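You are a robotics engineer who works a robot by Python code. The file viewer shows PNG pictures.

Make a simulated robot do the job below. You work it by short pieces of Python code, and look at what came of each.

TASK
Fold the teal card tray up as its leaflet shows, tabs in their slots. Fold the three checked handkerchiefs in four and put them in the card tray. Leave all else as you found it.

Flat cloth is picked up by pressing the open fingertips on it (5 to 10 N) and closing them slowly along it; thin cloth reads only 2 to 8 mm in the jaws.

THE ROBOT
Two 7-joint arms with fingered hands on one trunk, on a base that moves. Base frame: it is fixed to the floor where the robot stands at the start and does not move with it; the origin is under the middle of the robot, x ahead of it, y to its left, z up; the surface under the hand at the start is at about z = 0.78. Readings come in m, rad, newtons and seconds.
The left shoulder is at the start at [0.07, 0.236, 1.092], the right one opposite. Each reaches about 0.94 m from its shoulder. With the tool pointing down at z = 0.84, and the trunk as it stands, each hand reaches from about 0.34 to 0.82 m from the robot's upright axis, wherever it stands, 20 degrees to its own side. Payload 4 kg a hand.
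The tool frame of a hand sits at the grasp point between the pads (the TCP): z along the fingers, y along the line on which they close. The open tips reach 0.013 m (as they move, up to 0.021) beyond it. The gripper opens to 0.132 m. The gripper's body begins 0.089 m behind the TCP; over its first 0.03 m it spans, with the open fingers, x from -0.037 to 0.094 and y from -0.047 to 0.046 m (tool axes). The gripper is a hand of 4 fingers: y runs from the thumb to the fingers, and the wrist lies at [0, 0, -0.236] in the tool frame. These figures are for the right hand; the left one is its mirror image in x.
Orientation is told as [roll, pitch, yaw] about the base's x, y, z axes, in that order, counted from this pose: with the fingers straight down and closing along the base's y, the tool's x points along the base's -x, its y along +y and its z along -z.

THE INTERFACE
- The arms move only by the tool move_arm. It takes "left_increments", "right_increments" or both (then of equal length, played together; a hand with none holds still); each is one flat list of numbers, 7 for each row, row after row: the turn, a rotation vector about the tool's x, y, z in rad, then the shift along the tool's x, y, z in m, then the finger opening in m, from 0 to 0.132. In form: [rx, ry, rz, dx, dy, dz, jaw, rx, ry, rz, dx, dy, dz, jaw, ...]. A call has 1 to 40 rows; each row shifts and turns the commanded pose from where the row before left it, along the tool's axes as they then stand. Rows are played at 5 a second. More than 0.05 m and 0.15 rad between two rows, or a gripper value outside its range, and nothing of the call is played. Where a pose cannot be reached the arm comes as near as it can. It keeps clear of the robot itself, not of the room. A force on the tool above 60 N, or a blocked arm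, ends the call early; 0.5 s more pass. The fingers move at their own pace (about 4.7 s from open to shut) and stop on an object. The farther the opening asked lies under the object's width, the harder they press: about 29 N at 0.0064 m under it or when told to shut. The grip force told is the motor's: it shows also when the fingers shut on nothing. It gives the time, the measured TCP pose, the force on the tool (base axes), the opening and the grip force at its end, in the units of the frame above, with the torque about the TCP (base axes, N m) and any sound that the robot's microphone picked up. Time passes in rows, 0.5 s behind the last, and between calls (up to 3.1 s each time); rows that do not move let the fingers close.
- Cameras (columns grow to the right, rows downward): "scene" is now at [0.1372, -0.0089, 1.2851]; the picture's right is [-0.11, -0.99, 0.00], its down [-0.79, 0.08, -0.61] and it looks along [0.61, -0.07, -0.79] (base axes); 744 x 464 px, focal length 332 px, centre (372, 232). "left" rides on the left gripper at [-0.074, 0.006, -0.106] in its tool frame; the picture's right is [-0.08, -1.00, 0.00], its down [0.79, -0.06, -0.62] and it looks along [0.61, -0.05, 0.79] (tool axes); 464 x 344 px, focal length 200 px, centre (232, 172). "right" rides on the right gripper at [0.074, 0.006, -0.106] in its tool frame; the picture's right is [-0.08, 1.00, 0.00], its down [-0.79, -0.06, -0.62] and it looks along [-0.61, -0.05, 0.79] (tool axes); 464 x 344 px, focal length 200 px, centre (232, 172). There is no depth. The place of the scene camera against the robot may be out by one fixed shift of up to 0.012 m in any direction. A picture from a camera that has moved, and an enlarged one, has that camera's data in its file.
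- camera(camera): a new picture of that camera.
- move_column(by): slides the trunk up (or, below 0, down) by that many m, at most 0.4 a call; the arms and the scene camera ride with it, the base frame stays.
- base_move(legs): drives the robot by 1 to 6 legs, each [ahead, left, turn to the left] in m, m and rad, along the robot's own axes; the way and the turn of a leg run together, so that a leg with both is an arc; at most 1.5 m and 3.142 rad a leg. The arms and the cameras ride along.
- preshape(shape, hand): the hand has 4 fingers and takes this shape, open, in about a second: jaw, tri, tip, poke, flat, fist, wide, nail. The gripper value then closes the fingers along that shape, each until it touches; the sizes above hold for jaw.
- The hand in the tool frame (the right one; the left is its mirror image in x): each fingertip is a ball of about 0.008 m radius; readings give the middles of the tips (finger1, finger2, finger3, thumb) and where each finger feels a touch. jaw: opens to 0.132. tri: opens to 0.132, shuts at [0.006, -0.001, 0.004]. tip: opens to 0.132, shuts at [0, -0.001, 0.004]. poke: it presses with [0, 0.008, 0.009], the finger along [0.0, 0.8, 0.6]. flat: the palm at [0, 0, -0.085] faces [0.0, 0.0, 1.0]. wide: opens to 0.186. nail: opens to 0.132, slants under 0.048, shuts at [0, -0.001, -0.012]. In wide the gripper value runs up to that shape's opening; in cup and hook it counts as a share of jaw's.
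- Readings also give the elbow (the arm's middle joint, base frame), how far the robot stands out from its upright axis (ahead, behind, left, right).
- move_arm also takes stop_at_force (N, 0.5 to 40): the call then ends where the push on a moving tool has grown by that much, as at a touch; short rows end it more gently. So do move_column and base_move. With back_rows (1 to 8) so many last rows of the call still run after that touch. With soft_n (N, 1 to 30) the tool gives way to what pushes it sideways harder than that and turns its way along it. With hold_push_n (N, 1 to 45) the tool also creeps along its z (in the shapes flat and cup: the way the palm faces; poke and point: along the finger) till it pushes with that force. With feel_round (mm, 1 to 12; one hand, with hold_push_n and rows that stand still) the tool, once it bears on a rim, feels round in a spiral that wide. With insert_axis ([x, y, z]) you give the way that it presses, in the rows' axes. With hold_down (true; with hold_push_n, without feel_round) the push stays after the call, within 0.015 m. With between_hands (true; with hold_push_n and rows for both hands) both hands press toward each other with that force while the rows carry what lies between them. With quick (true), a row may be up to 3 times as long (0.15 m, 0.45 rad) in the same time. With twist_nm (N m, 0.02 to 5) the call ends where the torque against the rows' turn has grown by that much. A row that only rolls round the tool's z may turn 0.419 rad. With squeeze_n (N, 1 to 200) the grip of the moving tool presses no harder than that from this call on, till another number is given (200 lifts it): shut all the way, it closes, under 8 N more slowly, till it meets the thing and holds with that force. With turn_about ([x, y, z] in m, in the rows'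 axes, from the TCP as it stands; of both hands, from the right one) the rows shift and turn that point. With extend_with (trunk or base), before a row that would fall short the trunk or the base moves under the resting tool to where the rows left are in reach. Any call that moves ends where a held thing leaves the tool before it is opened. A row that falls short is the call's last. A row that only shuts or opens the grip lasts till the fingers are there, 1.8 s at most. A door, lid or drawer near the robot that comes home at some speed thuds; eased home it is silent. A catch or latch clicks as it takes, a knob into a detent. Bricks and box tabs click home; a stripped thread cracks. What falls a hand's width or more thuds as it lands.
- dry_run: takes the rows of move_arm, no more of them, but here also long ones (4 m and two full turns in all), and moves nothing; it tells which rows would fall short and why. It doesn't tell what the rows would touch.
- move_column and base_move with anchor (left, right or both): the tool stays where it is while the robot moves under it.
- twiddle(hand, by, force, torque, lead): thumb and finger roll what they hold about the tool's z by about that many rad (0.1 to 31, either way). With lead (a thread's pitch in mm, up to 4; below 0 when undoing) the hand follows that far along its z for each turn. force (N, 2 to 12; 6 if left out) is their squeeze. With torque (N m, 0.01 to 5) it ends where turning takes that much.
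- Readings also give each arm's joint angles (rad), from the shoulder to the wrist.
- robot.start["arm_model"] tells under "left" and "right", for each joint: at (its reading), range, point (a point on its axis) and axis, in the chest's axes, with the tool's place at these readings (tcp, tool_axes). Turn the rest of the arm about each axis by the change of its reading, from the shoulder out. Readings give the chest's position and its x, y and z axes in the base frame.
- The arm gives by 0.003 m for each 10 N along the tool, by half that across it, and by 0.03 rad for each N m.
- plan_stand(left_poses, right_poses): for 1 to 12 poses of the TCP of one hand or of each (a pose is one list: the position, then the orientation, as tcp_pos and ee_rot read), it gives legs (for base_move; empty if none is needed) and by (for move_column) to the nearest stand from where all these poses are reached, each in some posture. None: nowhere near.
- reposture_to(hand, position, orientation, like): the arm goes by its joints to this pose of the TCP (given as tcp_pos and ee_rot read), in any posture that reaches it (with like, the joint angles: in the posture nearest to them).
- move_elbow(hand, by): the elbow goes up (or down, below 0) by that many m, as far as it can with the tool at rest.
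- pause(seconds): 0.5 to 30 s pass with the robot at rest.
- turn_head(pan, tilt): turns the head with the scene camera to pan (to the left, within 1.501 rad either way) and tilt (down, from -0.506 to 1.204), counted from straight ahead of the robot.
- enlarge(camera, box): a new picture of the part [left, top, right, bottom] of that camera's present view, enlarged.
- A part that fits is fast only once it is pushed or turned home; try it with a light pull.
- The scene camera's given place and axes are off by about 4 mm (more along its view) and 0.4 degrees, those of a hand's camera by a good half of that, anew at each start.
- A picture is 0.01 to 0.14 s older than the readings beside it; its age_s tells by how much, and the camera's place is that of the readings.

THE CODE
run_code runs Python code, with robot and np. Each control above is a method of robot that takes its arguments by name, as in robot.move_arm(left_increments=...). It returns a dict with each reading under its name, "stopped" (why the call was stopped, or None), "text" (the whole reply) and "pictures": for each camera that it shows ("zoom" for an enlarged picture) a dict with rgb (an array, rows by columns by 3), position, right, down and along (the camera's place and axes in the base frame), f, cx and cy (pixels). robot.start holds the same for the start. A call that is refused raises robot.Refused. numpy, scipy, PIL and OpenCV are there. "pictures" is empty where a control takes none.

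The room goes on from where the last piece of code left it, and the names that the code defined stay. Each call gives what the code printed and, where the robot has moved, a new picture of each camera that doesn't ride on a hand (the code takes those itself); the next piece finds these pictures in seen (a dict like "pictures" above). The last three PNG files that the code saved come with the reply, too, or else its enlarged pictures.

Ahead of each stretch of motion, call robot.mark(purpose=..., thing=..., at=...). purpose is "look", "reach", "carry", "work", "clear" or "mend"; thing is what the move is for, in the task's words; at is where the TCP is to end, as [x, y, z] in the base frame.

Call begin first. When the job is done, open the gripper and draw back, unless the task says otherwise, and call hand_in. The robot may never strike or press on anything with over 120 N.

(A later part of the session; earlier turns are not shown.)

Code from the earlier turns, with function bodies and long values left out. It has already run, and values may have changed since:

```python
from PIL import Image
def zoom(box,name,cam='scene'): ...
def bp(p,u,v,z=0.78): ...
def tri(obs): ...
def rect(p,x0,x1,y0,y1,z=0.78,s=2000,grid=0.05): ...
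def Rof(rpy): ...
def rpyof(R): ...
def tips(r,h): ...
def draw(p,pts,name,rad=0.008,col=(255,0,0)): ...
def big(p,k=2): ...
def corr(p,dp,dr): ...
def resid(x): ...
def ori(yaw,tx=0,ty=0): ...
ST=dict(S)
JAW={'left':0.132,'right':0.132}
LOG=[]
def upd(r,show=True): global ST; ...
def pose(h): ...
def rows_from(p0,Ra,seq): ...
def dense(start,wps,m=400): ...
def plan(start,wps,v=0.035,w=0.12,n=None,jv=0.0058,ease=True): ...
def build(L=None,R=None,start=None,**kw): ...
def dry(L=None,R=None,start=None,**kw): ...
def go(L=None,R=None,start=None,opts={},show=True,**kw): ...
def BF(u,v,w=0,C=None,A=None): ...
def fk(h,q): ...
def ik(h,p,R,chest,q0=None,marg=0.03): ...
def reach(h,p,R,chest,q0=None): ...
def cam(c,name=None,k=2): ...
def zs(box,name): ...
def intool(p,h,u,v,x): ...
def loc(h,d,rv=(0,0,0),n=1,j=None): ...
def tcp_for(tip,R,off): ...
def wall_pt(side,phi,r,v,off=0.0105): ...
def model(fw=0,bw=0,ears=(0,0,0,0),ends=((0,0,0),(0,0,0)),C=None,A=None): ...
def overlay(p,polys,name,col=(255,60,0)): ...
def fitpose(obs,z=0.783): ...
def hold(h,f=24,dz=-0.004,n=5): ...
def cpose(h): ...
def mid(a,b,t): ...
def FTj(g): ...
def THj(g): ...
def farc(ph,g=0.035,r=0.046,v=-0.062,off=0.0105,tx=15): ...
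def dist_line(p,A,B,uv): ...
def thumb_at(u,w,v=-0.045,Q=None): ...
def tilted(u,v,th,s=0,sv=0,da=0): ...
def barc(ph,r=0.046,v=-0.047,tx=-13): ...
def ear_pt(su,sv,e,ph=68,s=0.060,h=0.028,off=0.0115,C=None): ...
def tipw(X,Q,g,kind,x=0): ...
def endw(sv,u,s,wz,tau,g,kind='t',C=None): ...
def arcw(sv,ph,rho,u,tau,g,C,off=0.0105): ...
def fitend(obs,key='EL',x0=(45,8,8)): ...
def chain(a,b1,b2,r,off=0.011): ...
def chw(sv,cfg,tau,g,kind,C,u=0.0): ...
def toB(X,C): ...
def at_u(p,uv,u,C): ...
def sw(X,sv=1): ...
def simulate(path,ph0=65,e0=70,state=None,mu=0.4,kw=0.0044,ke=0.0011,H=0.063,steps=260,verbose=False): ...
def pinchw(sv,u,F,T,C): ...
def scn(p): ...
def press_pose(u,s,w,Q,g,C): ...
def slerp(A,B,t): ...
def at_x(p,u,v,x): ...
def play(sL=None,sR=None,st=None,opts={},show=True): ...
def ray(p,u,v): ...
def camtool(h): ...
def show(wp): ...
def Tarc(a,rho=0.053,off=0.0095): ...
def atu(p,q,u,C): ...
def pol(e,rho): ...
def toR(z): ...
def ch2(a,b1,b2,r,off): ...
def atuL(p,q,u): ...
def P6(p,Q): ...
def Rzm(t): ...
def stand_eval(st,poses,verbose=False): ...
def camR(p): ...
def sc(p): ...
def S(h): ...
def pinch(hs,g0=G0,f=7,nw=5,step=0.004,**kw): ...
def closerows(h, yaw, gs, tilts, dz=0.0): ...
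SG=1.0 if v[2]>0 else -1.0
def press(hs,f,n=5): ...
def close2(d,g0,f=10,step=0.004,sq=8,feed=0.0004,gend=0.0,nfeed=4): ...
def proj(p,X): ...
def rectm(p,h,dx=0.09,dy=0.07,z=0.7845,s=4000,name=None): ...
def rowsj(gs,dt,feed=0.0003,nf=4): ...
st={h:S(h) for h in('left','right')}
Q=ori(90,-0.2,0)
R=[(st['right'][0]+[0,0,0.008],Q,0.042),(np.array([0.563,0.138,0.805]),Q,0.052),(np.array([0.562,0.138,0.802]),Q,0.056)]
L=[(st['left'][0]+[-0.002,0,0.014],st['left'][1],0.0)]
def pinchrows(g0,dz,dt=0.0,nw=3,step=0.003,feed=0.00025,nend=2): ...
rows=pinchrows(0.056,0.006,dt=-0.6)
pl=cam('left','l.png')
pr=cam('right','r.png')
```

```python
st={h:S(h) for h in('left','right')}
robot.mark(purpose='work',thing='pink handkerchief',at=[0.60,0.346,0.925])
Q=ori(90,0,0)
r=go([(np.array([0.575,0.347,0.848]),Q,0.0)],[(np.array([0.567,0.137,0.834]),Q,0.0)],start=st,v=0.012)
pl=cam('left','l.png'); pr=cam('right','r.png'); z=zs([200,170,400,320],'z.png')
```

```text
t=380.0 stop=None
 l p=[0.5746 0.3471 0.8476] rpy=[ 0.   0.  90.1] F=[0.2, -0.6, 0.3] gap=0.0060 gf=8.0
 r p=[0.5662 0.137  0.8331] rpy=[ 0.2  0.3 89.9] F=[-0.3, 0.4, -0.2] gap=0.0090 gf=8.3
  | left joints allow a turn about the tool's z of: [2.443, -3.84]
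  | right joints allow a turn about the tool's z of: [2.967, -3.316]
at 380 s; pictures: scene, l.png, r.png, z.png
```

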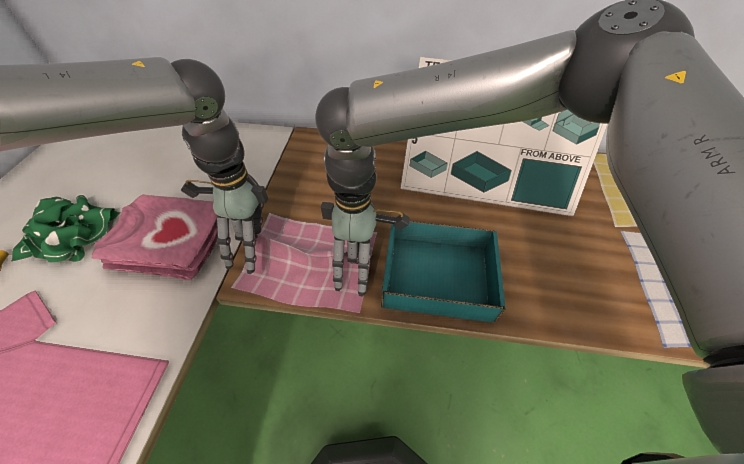

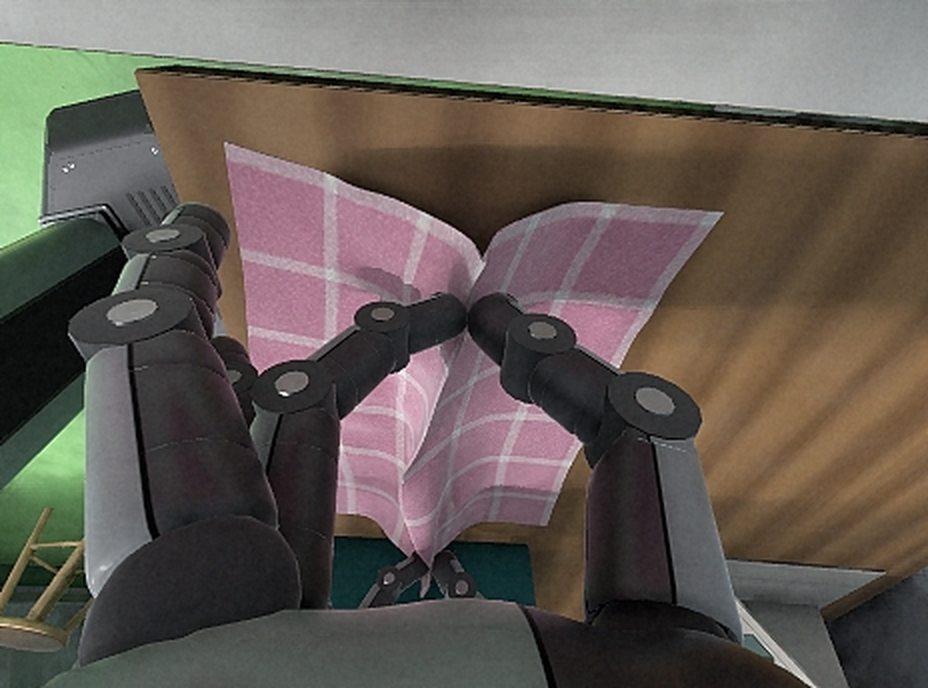

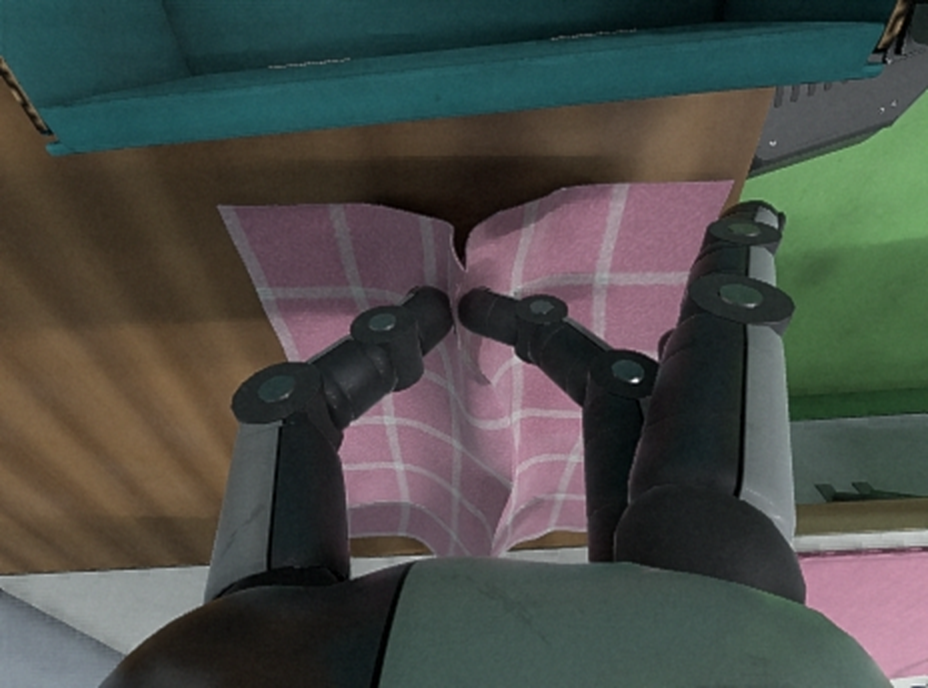

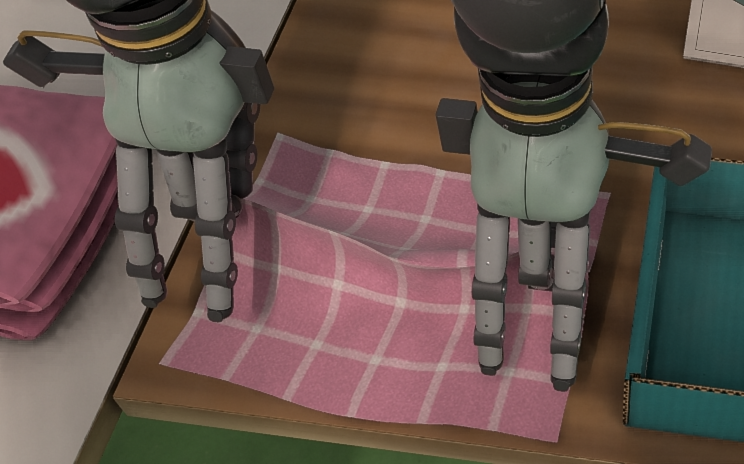

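```python
st={h:S(h) for h in('left','right')}
Q=ori(90,0,0)
r=go([(np.array([0.595,0.349,0.90]),Q,0.0),(np.array([0.648,0.350,0.938]),Q,0.0)],[(np.array([0.592,0.137,0.884]),Q,0.0),(np.array([0.648,0.137,0.921]),Q,0.0)],start=st,v=0.016)
pl=cam('left','l.png'); pr=cam('right','r.png'); z=zs([200,130,400,280],'z.png')
```

```text
t=382.7 stop=None
 l p=[0.6478 0.3499 0.9386] rpy=[ 0.   0.  90.1] F=[0.3, -0.6, 0.2] gap=0.0060 gf=7.5
 r p=[0.6477 0.1365 0.9216] rpy=[-0.1 -0.2 90. ] F=[-0.3, 0.2, -0.3] gap=0.0090 gf=7.7
  | left joints allow a turn about the tool's z of: [2.269, -4.014]
  | right joints allow a turn about the tool's z of: [3.142, -3.142]
at 384 s; pictures: scene, l.png, r.png, z.png
```

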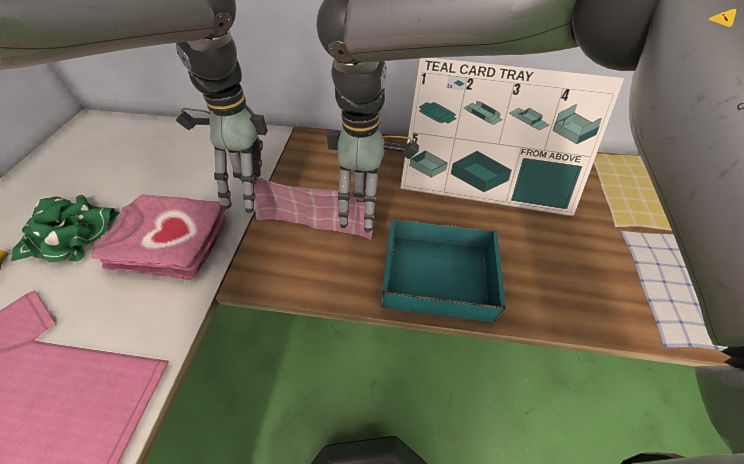

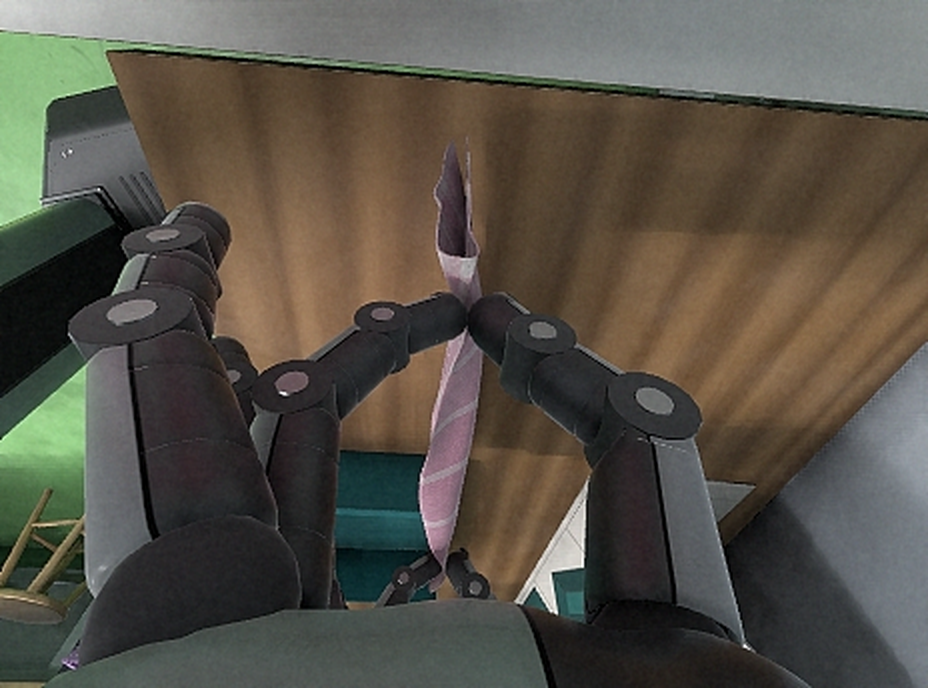

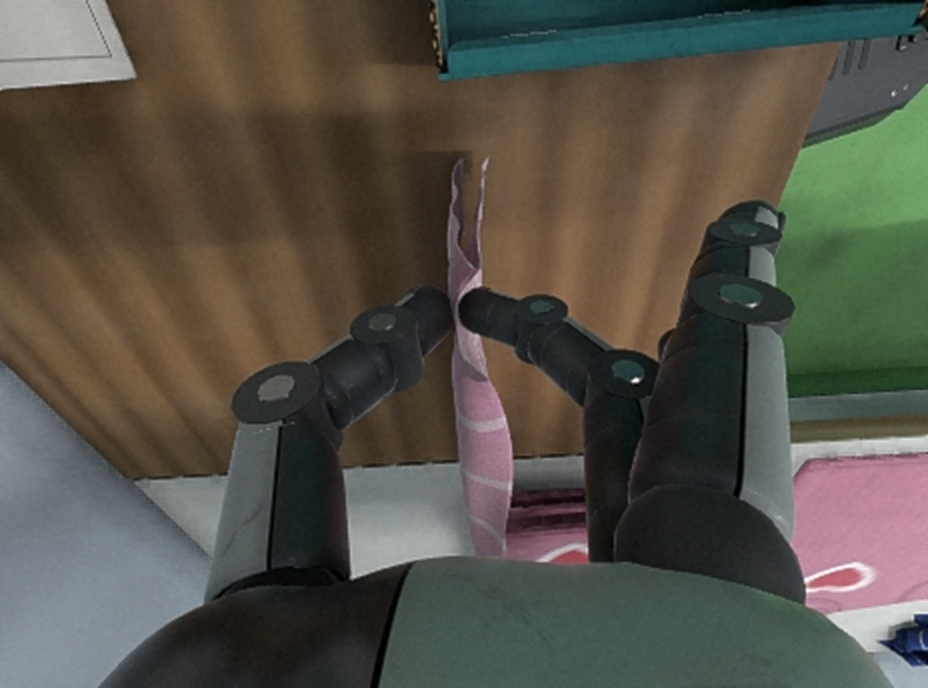

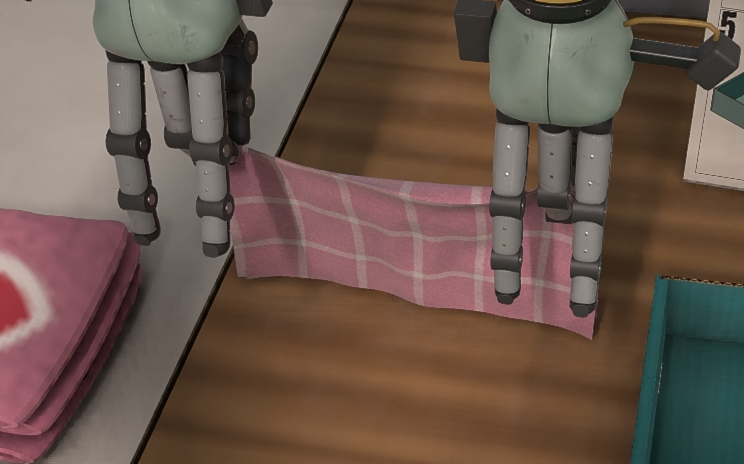

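```python
for uv in [(237,276),(330,284),(420,305),(480,310),(593,339)]:
    print(uv,at_x(z,uv[0],uv[1],0.640))
print(tri([(z,237,276),(pl,451,143)]),tri([(z,593,339),(pr,488,157)]))
# in-line second grips
for name,(Lp,Lq,Rp,Rq) in {
 'Lfar0,Rnear0':([0.625,0.24,0.797],ori(0,0,0),[0.51,0.24,0.797],ori(0,0,0)),
 }.items():
    pass
for t in (10,-10):
    Q=ori(0,0,t); print('yaw0 ty',t,'tool z',Q[:,2]); Q=ori(0,t,0); print('yaw0 tx',t,'tool z',Q[:,2])
    Q=ori(180,0,t); print('yaw180 ty',t,'tool z',Q[:,2]);Q=ori(90,t,0); print('yaw90 tx',t,'tool z',Q[:,2])
```

```text
(237, 276) [0.64   0.3826 0.8052]
(330, 284) [0.64   0.3106 0.8093]
(420, 305) [0.64   0.2448 0.7975]
(480, 310) [0.64   0.1997 0.8004]
(593, 339) [0.64   0.1167 0.7822]
(array([0.6371, 0.377 , 0.8119]), [np.float64(0.0027811342000828286), np.float64(0.0027811342000825653)]) (array([0.6335, 0.1175, 0.7921]), [np.float64(0.0019248022357684397), np.float64(0.0019248022357683814)])
yaw0 ty 10 tool z [ 0.      0.1736 -0.9848]
yaw0 tx 10 tool z [ 0.1736  0.     -0.9848]
yaw180 ty 10 tool z [ 0.      0.1736 -0.9848]
yaw90 tx 10 tool z [ 0.1736  0.     -0.9848]
yaw0 ty -10 tool z [ 0.     -0.1736 -0.9848]
yaw0 tx -10 tool z [-0.1736  0.     -0.9848]
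yaw180 ty -10 tool z [ 0.     -0.1736 -0.9848]
yaw90 tx -10 tool z [-0.1736  0.     -0.9848]
at 384 s; pictures: none, as the robot has not moved
```

```python
st={h:S(h) for h in('left','right')}
def lowest(h,p,Q):
    T=np.array(p)+np.array(ST[h+'_fingertips'])@Q.T; return T.round(4)
Q4,Q8=ori(90,4,0),ori(90,8,0)
print(lowest('left',[0.497,0.35,0.808],Q8),lowest('right',[0.497,0.137,0.809],Q8))
L=[(np.array([0.634,0.350,0.915]),ori(90,1,0),0.0),(np.array([0.575,0.350,0.862]),Q4,0.0),(np.array([0.520,0.350,0.820]),Q8,0.0),(np.array([0.497,0.350,0.808]),Q8,0.0)]
R=[(np.array([0.634,0.137,0.913]),ori(90,1,0),0.0),(np.array([0.575,0.137,0.862]),Q4,0.0),(np.array([0.520,0.137,0.821]),Q8,0.0),(np.array([0.497,0.137,0.809]),Q8,0.0)]
robot.mark(purpose='work',thing='pink handkerchief',at=[0.497,0.35,0.808])
r=go(L,R,start=st,v=0.015)
pl=cam('left','l.png'); pr=cam('right','r.png'); z=zs([200,200,400,350],'z.png')
```

```text
[[0.421  0.3727 0.7933]
 [0.4905 0.3499 0.8039]
 [0.4154 0.3271 0.7947]
 [0.5071 0.3506 0.8074]] [[0.4143 0.1136 0.7957]
 [0.4917 0.1369 0.8064]
 [0.4207 0.1605 0.7935]
 [0.5095 0.1371 0.8086]]
t=387.4 stop=None
 l p=[0.4967 0.3505 0.8071] rpy=[-8.   0.2 90.1] F=[0.2, -0.4, 0.6] gap=0.0059 gf=7.8
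 r p=[0.4966 0.1378 0.8093] rpy=[-7.6 -0.1 90. ] F=[-0.2, 0.2, -0.1] gap=0.0089 gf=7.7
  | left joints allow a turn about the tool's z of: [2.443, -3.665]
  | right joints allow a turn about the tool's z of: [2.618, -3.665]
at 387 s; pictures: scene, l.png, r.png, z.png
```

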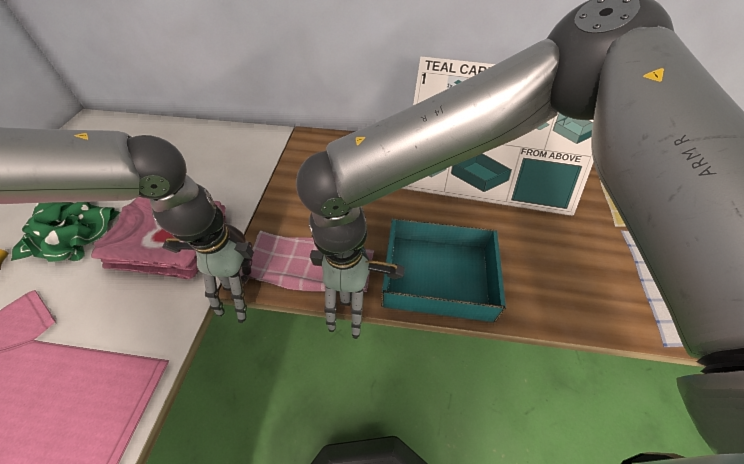

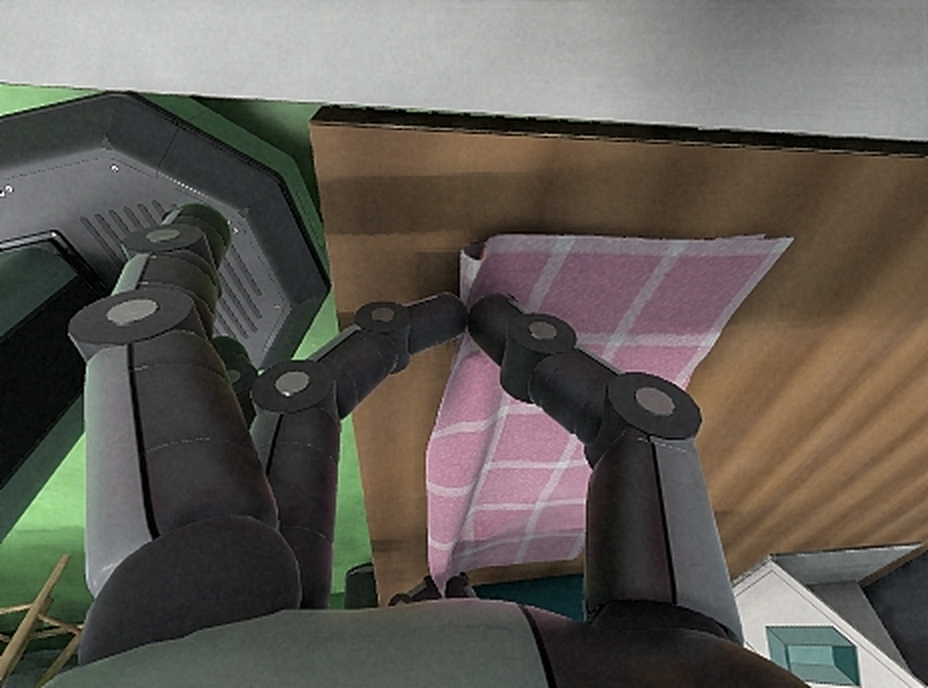

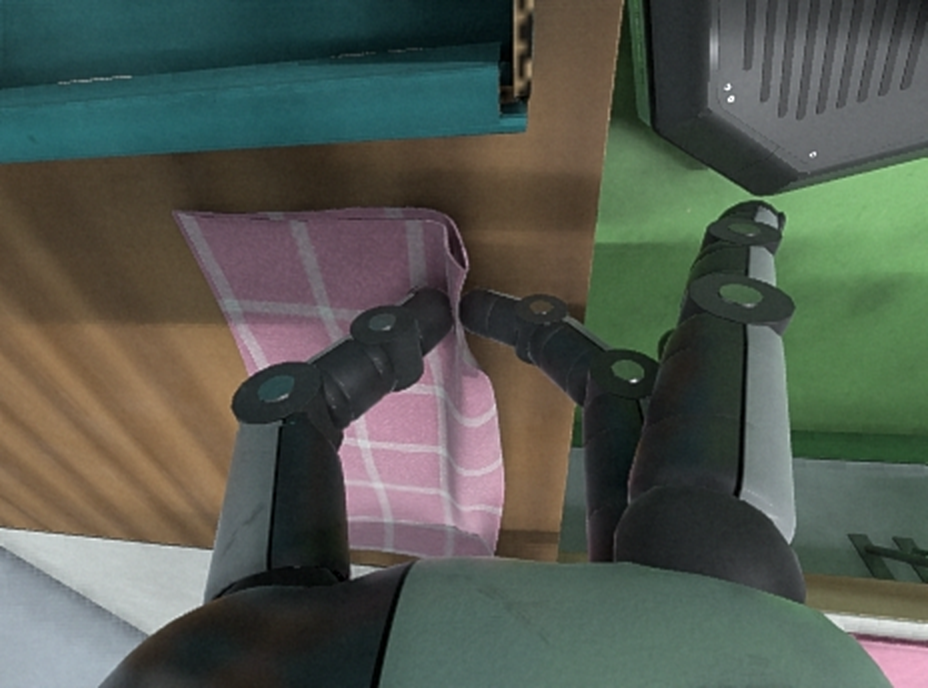

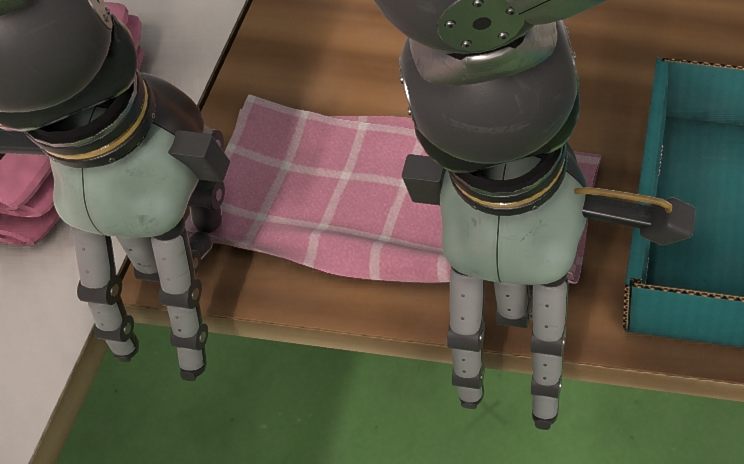

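```python
st={h:S(h) for h in('left','right')}
for lean,xl,xr in((6,0.615,0.50),(10,0.61,0.505)):
    L=[(np.array([0.475,0.35,0.83]),Q8,0.035),(np.array([0.57,0.34,0.86]),ori(45,0,0),0.05),(np.array([xl,0.245,0.83]),ori(0,-lean,0),0.056),(np.array([xl,0.245,0.797]),ori(0,-lean,0),0.056)]
    R=[(np.array([0.475,0.137,0.83]),Q8,0.035),(np.array([0.48,0.16,0.86]),ori(45,4,0),0.05),(np.array([xr,0.245,0.83]),ori(0,lean,0),0.056),(np.array([xr,0.245,0.797]),ori(0,lean,0),0.056)]
    dry(L,R,start=st)
z=zs([255,220,355,295],'z.png')
```

```text
23 rows: left hand would fall short: row 20, 21 (row 20: the arm would meet the other arm; short by 0.01 m and 0.07 rad; another posture of the arm reaches the last pose; with extend_with the robot looks for a place from which the rows are in reach)
left fingertips at the last pose, as now bent (base frame): [[0.638, 0.322, 0.791], [0.615, 0.251, 0.794], [0.592, 0.327, 0.798], [0.615, 0.234, 0.795]]
right fingertips at the last pose, as now bent (base frame): [[0.477, 0.328, 0.791], [0.5, 0.25, 0.794], [0.523, 0.322, 0.795], [0.5, 0.232, 0.794]]
23 rows: left hand would fall short: row 20, 21 (row 20: the arm would meet the other arm; short by 0.006 m and 0.035 rad; another posture of the arm reaches the last pose; with extend_with the robot looks for a place from which the rows are in reach)
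left fingertips at the last pose, as now bent (base frame): [[0.632, 0.322, 0.789], [0.61, 0.251, 0.794], [0.587, 0.327, 0.799], [0.61, 0.234, 0.795]]
right fingertips at the last pose, as now bent (base frame): [[0.483, 0.328, 0.79], [0.506, 0.25, 0.794], [0.529, 0.322, 0.796], [0.506, 0.232, 0.794]]
at 387 s; pictures: scene, z.png
```

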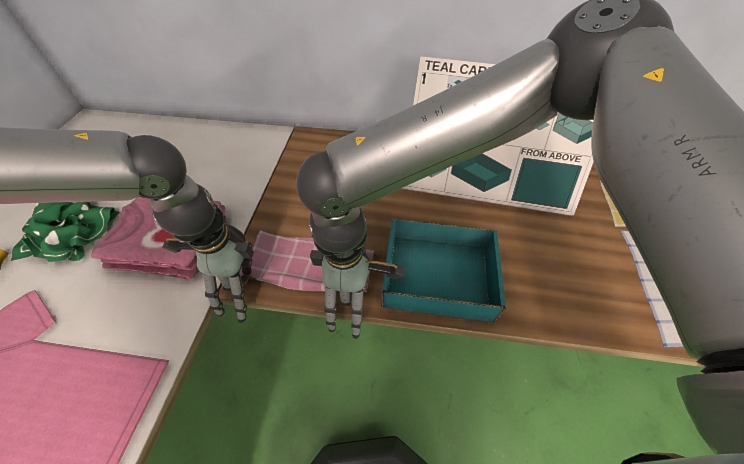

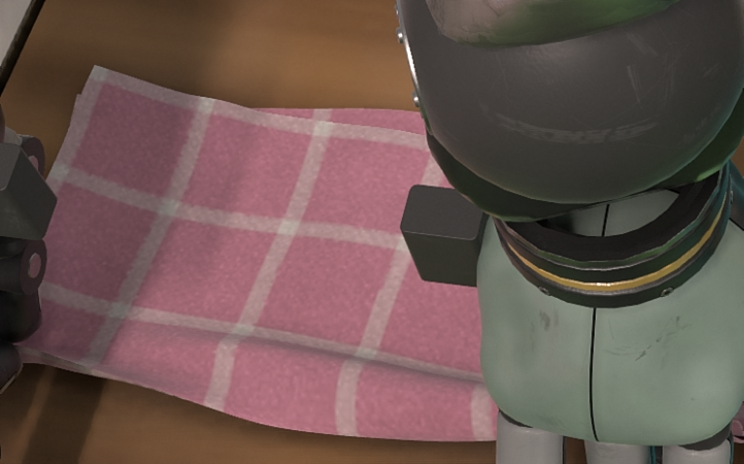

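```python
for lean,xf,xn in((0,0.615,0.50),(4,0.615,0.50),(6,0.61,0.505),(9,0.61,0.505)):
    L=[(np.array([0.475,0.35,0.83]),Q8,0.035),(np.array([0.48,0.33,0.86]),ori(135,4,0),0.05),(np.array([xn,0.245,0.83]),ori(180,lean,0),0.056),(np.array([xn,0.245,0.797]),ori(180,lean,0),0.056)]
    R=[(np.array([0.475,0.137,0.83]),Q8,0.035),(np.array([0.57,0.16,0.86]),ori(135,0,0),0.05),(np.array([xf,0.245,0.83]),ori(180,-lean,0),0.056),(np.array([xf,0.245,0.797]),ori(180,-lean,0),0.056)]
    print(lean,xf,xn); dry(L,R,start=st)
```

```text
0 0.615 0.5
23 rows: left hand would fall short: row 19 (row 19: the arm would meet the other arm; short by 0.013 m and 0.087 rad; another posture of the arm reaches the last pose; with extend_with the robot looks for a place from which the rows are in reach)
left fingertips at the last pose, as now bent (base frame): [[0.477, 0.166, 0.792], [0.5, 0.237, 0.794], [0.523, 0.161, 0.794], [0.5, 0.254, 0.795]]
right fingertips at the last pose, as now bent (base frame): [[0.638, 0.16, 0.796], [0.615, 0.238, 0.795], [0.592, 0.166, 0.793], [0.615, 0.256, 0.795]]
4 0.615 0.5
23 rows: every row is in reach
left fingertips at the last pose, as now bent (base frame): [[0.477, 0.167, 0.791], [0.5, 0.238, 0.794], [0.523, 0.161, 0.796], [0.5, 0.255, 0.795]]
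right fingertips at the last pose, as now bent (base frame): [[0.638, 0.16, 0.794], [0.615, 0.238, 0.795], [0.592, 0.166, 0.795], [0.615, 0.256, 0.795]]
6 0.61 0.505
23 rows: every row is in reach
left fingertips at the last pose, as now bent (base frame): [[0.482, 0.167, 0.79], [0.505, 0.237, 0.794], [0.528, 0.161, 0.797], [0.505, 0.254, 0.795]]
right fingertips at the last pose, as now bent (base frame): [[0.633, 0.16, 0.793], [0.61, 0.238, 0.795], [0.587, 0.166, 0.796], [0.61, 0.256, 0.795]]
9 0.61 0.505
23 rows: every row is in reach
left fingertips at the last pose, as now bent (base frame): [[0.483, 0.167, 0.789], [0.505, 0.237, 0.794], [0.528, 0.161, 0.798], [0.505, 0.254, 0.795]]
right fingertips at the last pose, as now bent (base frame): [[0.633, 0.16, 0.792], [0.61, 0.238, 0.795], [0.587, 0.166, 0.797], [0.61, 0.256, 0.795]]
at 387 s; pictures: scene
```

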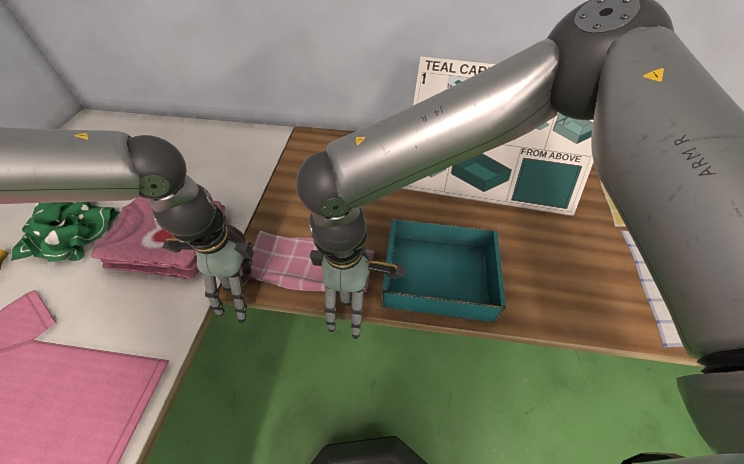

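```python
robot.mark(purpose='clear',thing='pink handkerchief',at=[0.49,0.33,0.86])
L=[(np.array([0.492,0.35,0.808]),Q8,0.012),(np.array([0.482,0.35,0.815]),Q8,0.026),(np.array([0.478,0.35,0.84]),ori(95,7,0),0.036),(np.array([0.485,0.335,0.865]),ori(135,5,0),0.056)]
R=[(np.array([0.492,0.137,0.809]),Q8,0.012),(np.array([0.482,0.137,0.816]),Q8,0.026),(np.array([0.48,0.137,0.845]),ori(92,7,0),0.036),(np.array([0.52,0.15,0.875]),ori(110,3,0),0.046),(np.array([0.57,0.17,0.875]),ori(135,0,0),0.056)]
dry(L,R,start=st,v=0.02)
r=go(L,R,start=st,v=0.02)
pl=cam('left','l.png'); pr=cam('right','r.png'); z=zs([200,190,400,340],'z.png')
```

```text
15 rows: every row is in reach
left fingertips at the last pose, as now bent (base frame): [[0.414, 0.296, 0.855], [0.481, 0.329, 0.862], [0.443, 0.259, 0.859], [0.492, 0.341, 0.864]]
right fingertips at the last pose, as now bent (base frame): [[0.526, 0.094, 0.873], [0.565, 0.165, 0.873], [0.498, 0.13, 0.871], [0.578, 0.178, 0.873]]
t=391.6 stop=None
 l p=[0.4853 0.3339 0.8651] rpy=[ -3.7   3.7 134.8] F=[0.4, -0.2, 0.4] gap=0.0544 gf=0.0
 r p=[0.5697 0.1695 0.8741] rpy=[ -0.1   0.3 135. ] F=[-0.3, 0.4, 0.2] gap=0.0549 gf=0.0
  | left joints allow a turn about the tool's z of: [3.316, -2.793]
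  | right joints allow a turn about the tool's z of: [3.665, -2.618]
at 392 s; pictures: scene, l.png, r.png, z.png
```

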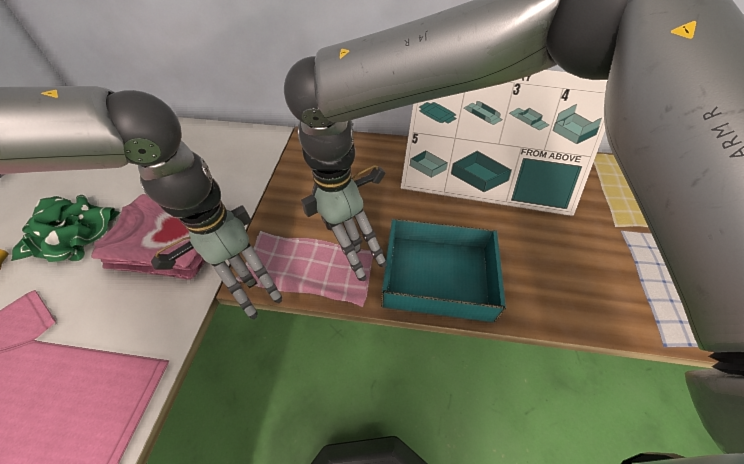

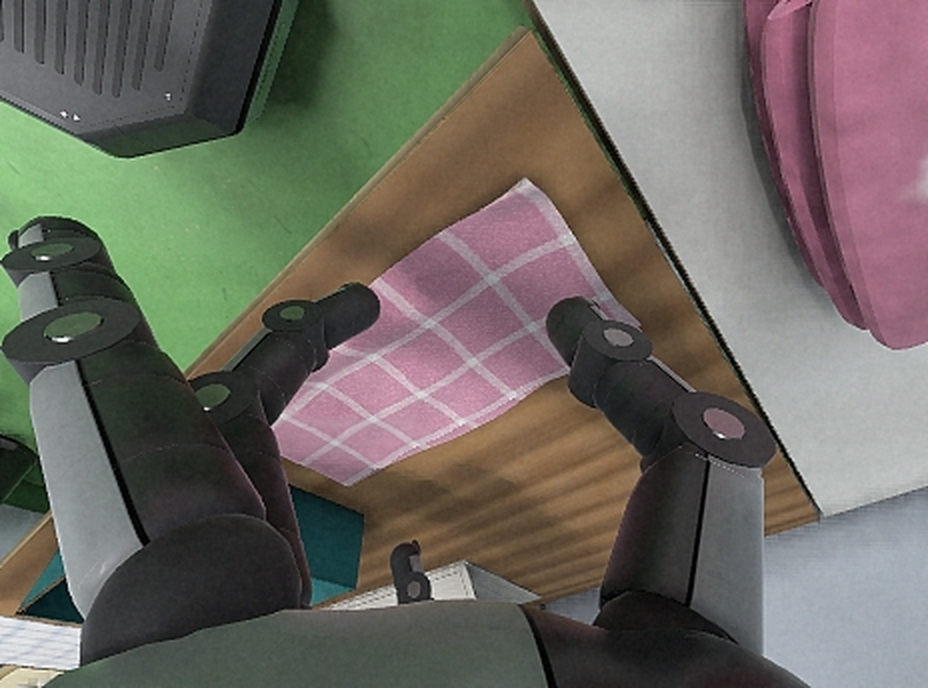

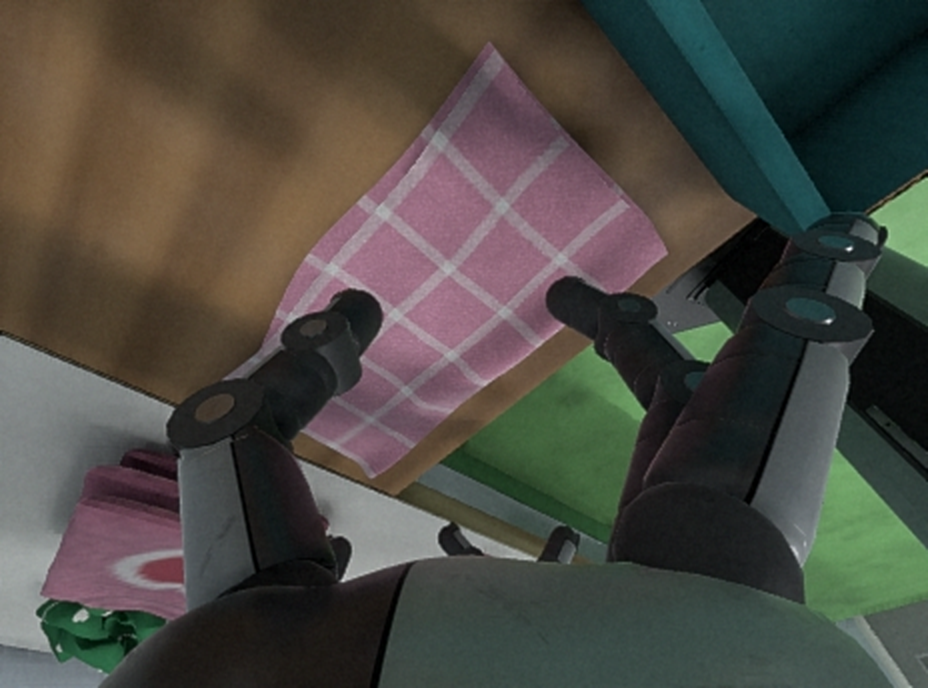

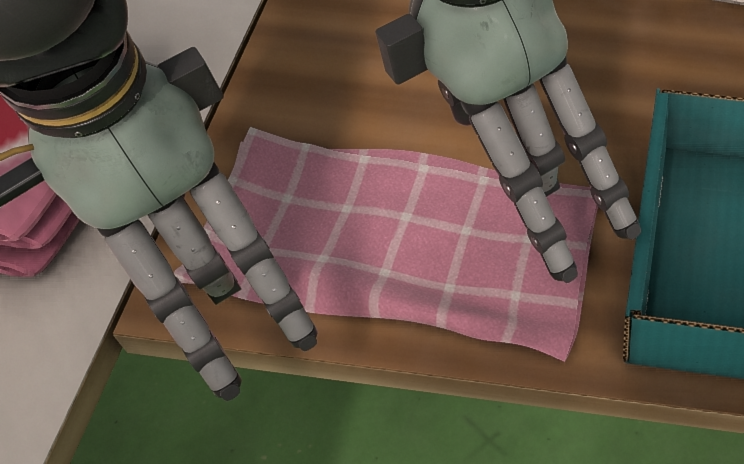

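```python
zr=zoom([110,10,350,250],'r.png','right')
a=rect(z,0.45,0.67,0.08,0.40,z=0.786,s=3000,grid=0.02)
b=rect(zr,0.45,0.67,0.08,0.40,z=0.7875,s=3000,grid=0.02)
Image.fromarray(np.vstack([a,b])).save('rect.png')
```

```text
at 392 s; pictures: r.png, rect.png
```

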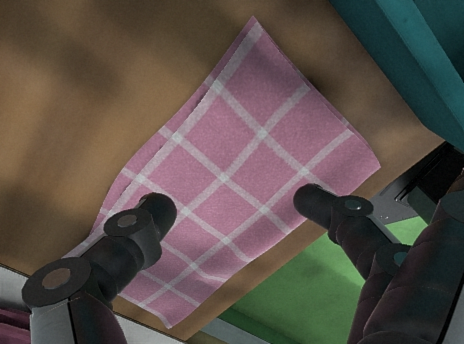

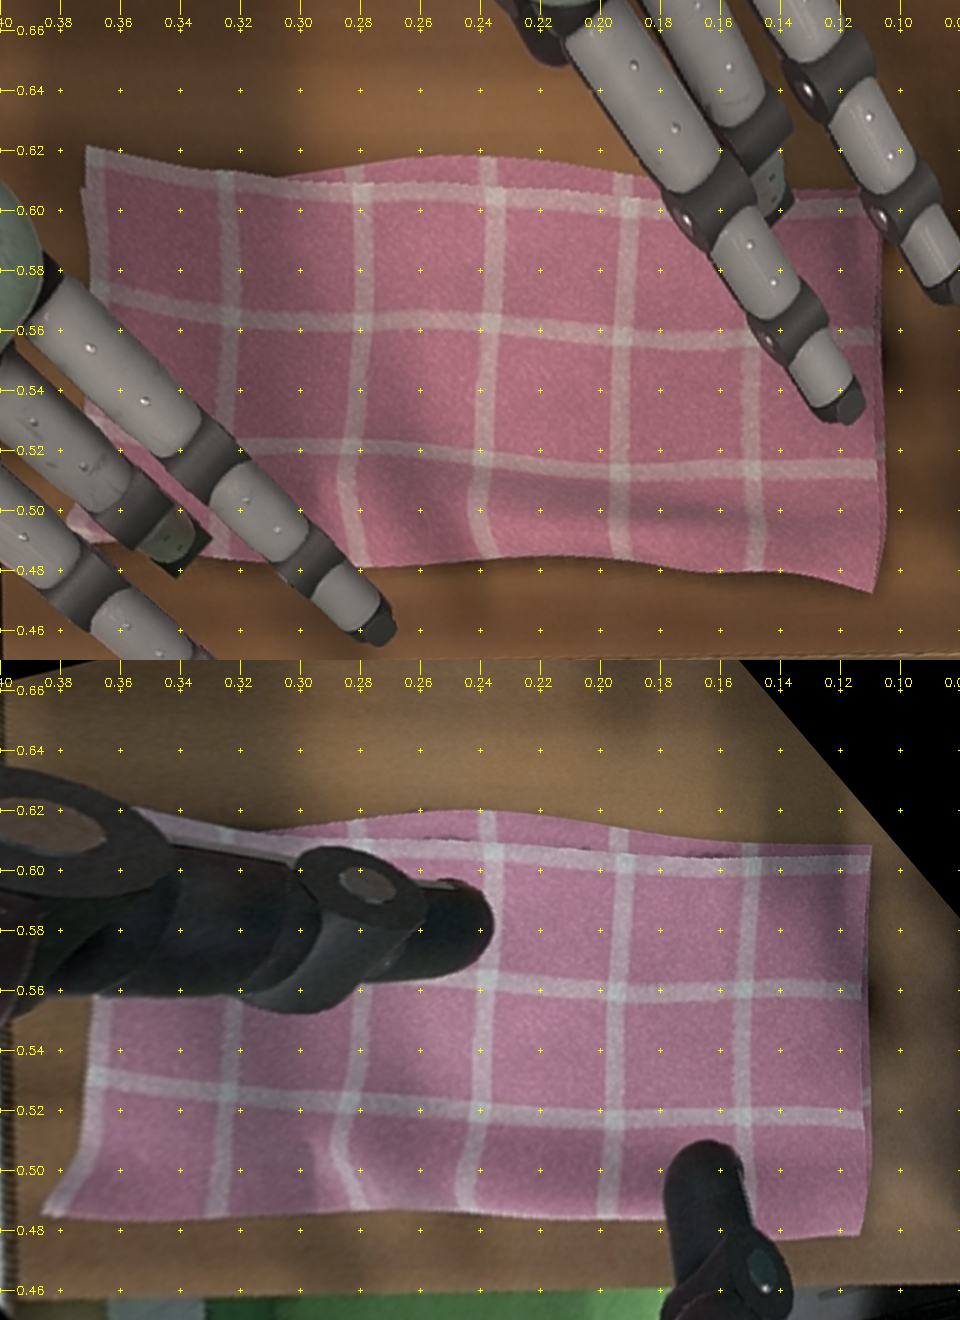

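```python
st={h:S(h) for h in('left','right')}
QL2,QR2=ori(180,7,-0.3),ori(179,-7,0.3)
tL=np.array([0.503,0.238,0.812]); tR=np.array([0.6065,0.241,0.808])
L=[(np.array([0.495,0.275,0.85]),ori(170,7,0),0.056),(tL+[0,0.004,0.012],QL2,0.056),(tL,QL2,0.056)]
R=[(np.array([0.61,0.215,0.85]),ori(168,-6,0),0.056),(tR+[0.002,-0.002,0.014],QR2,0.056),(tR,QR2,0.056)]
d=dry(L,R,start=st,v=0.02)
if 'every row' in d['text']:
    robot.mark(purpose='reach',thing='pink handkerchief',at=[0.503,0.238,0.797])
    r=go(L,R,start=st,v=0.02)
    pl=cam('left','l.png'); pr=cam('right','r.png')
    Image.fromarray(np.vstack([rectm(pr,'right',0.05,0.14,z=0.786,s=3500),rectm(pl,'left',0.05,0.14,z=0.787,s=3500)])).save('rect.png')
```

```text
10 rows: every row is in reach
left fingertips at the last pose, as now bent (base frame): [[0.478, 0.135, 0.821], [0.503, 0.202, 0.807], [0.524, 0.135, 0.827], [0.503, 0.275, 0.808]]
right fingertips at the last pose, as now bent (base frame): [[0.629, 0.139, 0.817], [0.605, 0.205, 0.803], [0.583, 0.138, 0.823], [0.607, 0.278, 0.805]]
t=394.6 stop=None
 l p=[0.5024 0.2381 0.812 ] rpy=[  0.4   6.8 179.9] F=[0.5, -0.5, 0.6] gap=0.0544 gf=0.0
 r p=[0.6072 0.241  0.8091] rpy=[ -0.2  -7.1 178.9] F=[-0.6, 0.3, -0.1] gap=0.0549 gf=0.0
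  | left joints allow a turn about the tool's z of: [4.363, -1.92]
  | right joints allow a turn about the tool's z of: [5.061, -1.571]
at 395 s; pictures: scene, l.png, r.png, rect.png
```

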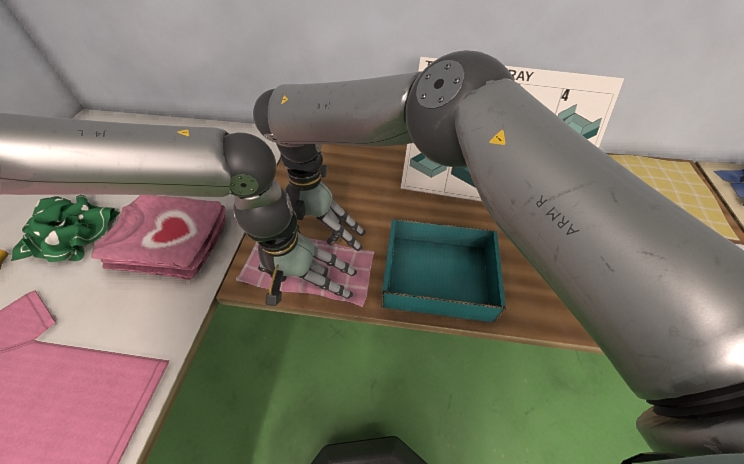

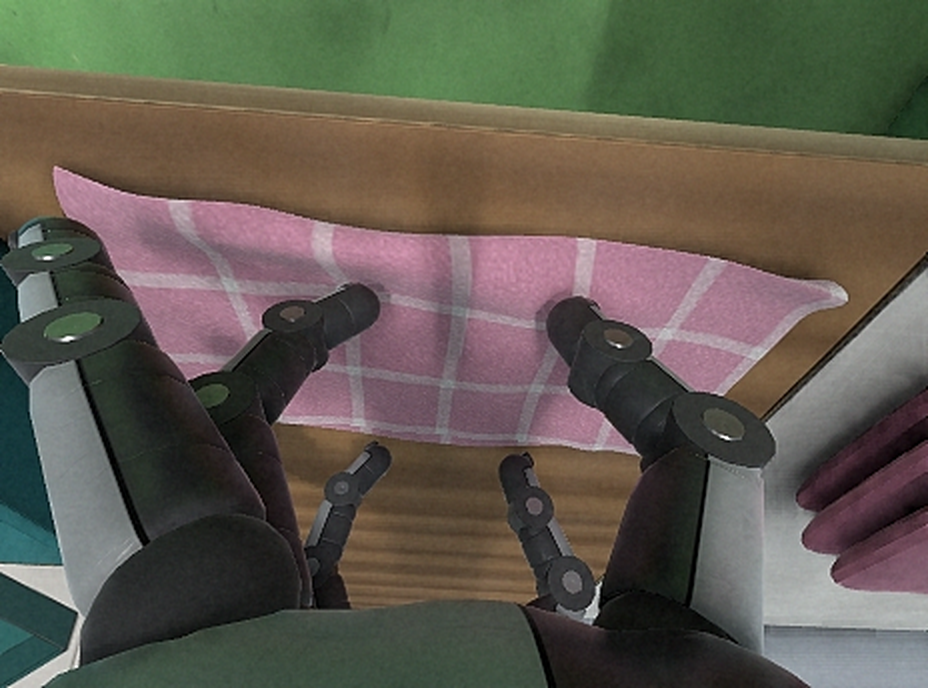

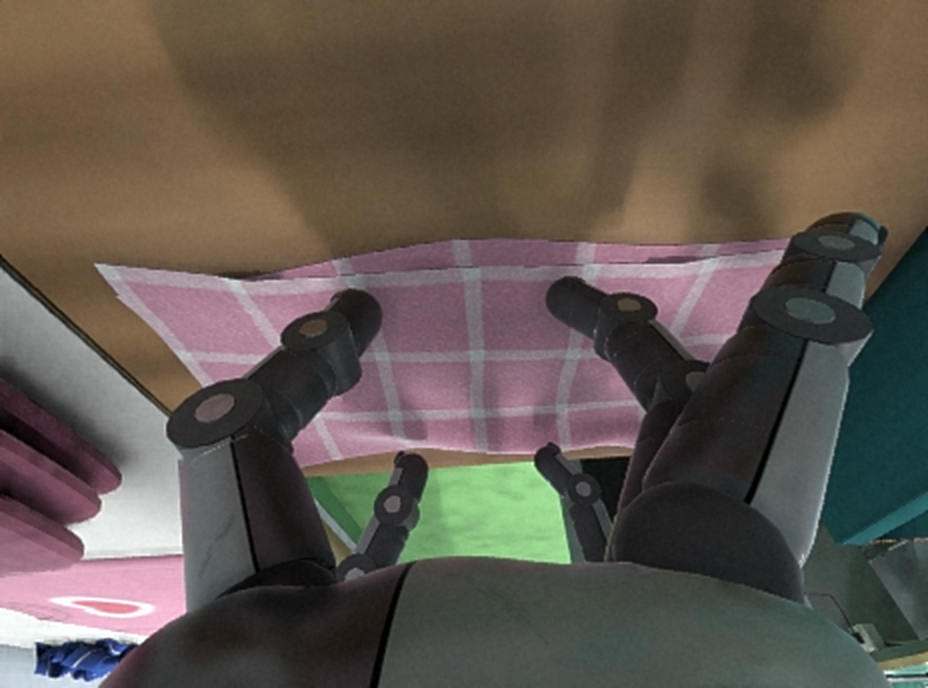

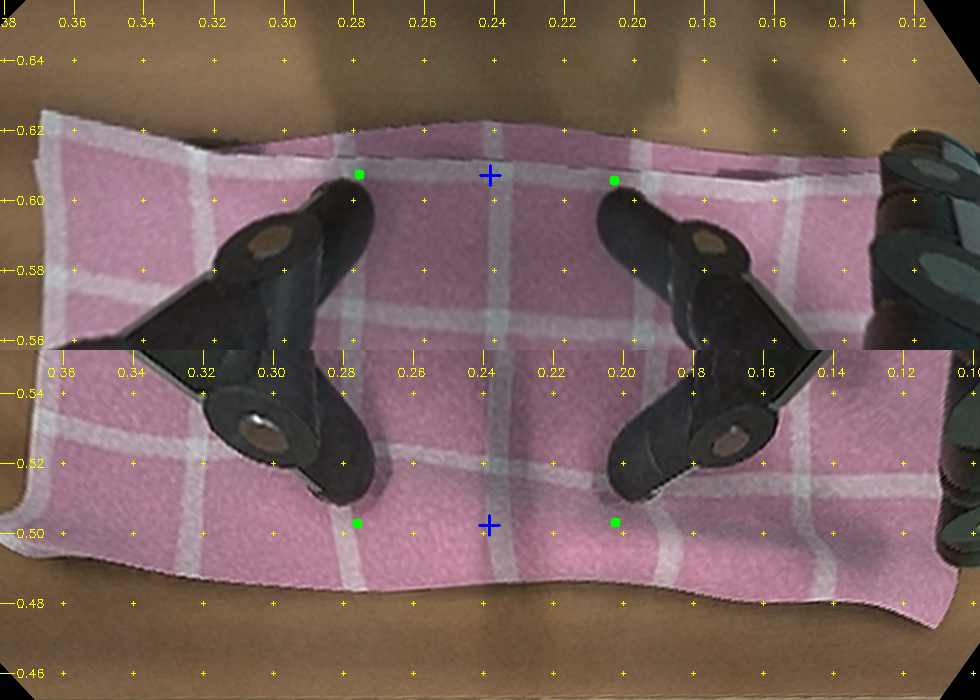

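```python
def pinchseq(h,g0,dz,dxy=(0,0),nw=3,lag=0,step=0.003,feed=0.00025,n=None,nd=3):
    Rh=pose(h)[1]; d=Rh.T@np.array([dxy[0],dxy[1],-dz])/nd; f_=Rh.T@np.array([0,0,-feed])
    rows=[[0,0,0,*d,g0]]*nd+[[0,0,0,0,0,0,g0]]*(nw+lag)
    gs=list(np.arange(g0-step,0.0005,-step))
    for i,g_ in enumerate(gs): rows.append([0,0,0,*(f_ if i<10 else f_*0),g_])
    rows+=[[0,0,0,0,0,0,0.0]]*2
    if n: rows+=[[0,0,0,0,0,0,0.0]]*(n-len(rows))
    return rows
flat=lambda rows:[float(x) for r_ in rows for x in r_]
rR=pinchseq('right',0.056,0.007,(0.0005,0),lag=3); rL=pinchseq('left',0.056,0.010,(-0.0005,0),n=len(rR))
print(len(rR),len(rL))
robot.mark(purpose='work',thing='pink handkerchief',at=[0.503,0.238,0.796])
r=upd(robot.move_arm(left_increments=flat(rL),right_increments=flat(rR),hold_push_n=10,squeeze_n=8)); JAW['left']=JAW['right']=0.0
for h in('left','right'): print(h,ST[h+'_torque'],ST[h+'_fingertips'])
pl=cam('left','l.png'); pr=cam('right','r.png'); zr=zoom([172,90,292,180],'zr.png','right')
```

```text
29 29
t=404.2 stop=None
 l p=[0.5033 0.2398 0.7952] rpy=[  0.    6.9 179.8] F=[0.0, 2.8, 9.2] gap=0.0094 gf=8.1
 r p=[0.6067 0.2433 0.7946] rpy=[ -0.7  -6.7 179. ] F=[-1.0, 2.4, 10.7] gap=0.0105 gf=7.9
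  | left_touch: [-, -, -, [-0.0063, -0.0135, 0.013]]
  | right_touch: [-, -, -, [0.006, -0.0136, 0.0114]]
  | left joints allow a turn about the tool's z of: [4.363, -1.92]
  | right joints allow a turn about the tool's z of: [5.061, -1.571]
left [0.22, 0.12, -0.01] [[-0.0233, 0.089, -0.0013], [-0.0001, 0.0065, 0.0033], [0.0234, 0.0766, 0.0044], [-0.0001, -0.0115, 0.0009]]
right [0.19, -0.1, 0.01] [[0.0233, 0.0879, -0.0006], [-0.0002, 0.0032, 0.0019], [-0.0232, 0.0767, 0.0042], [-0.0002, -0.0127, 0.0014]]
at 404 s; pictures: scene, l.png, r.png, zr.png
```

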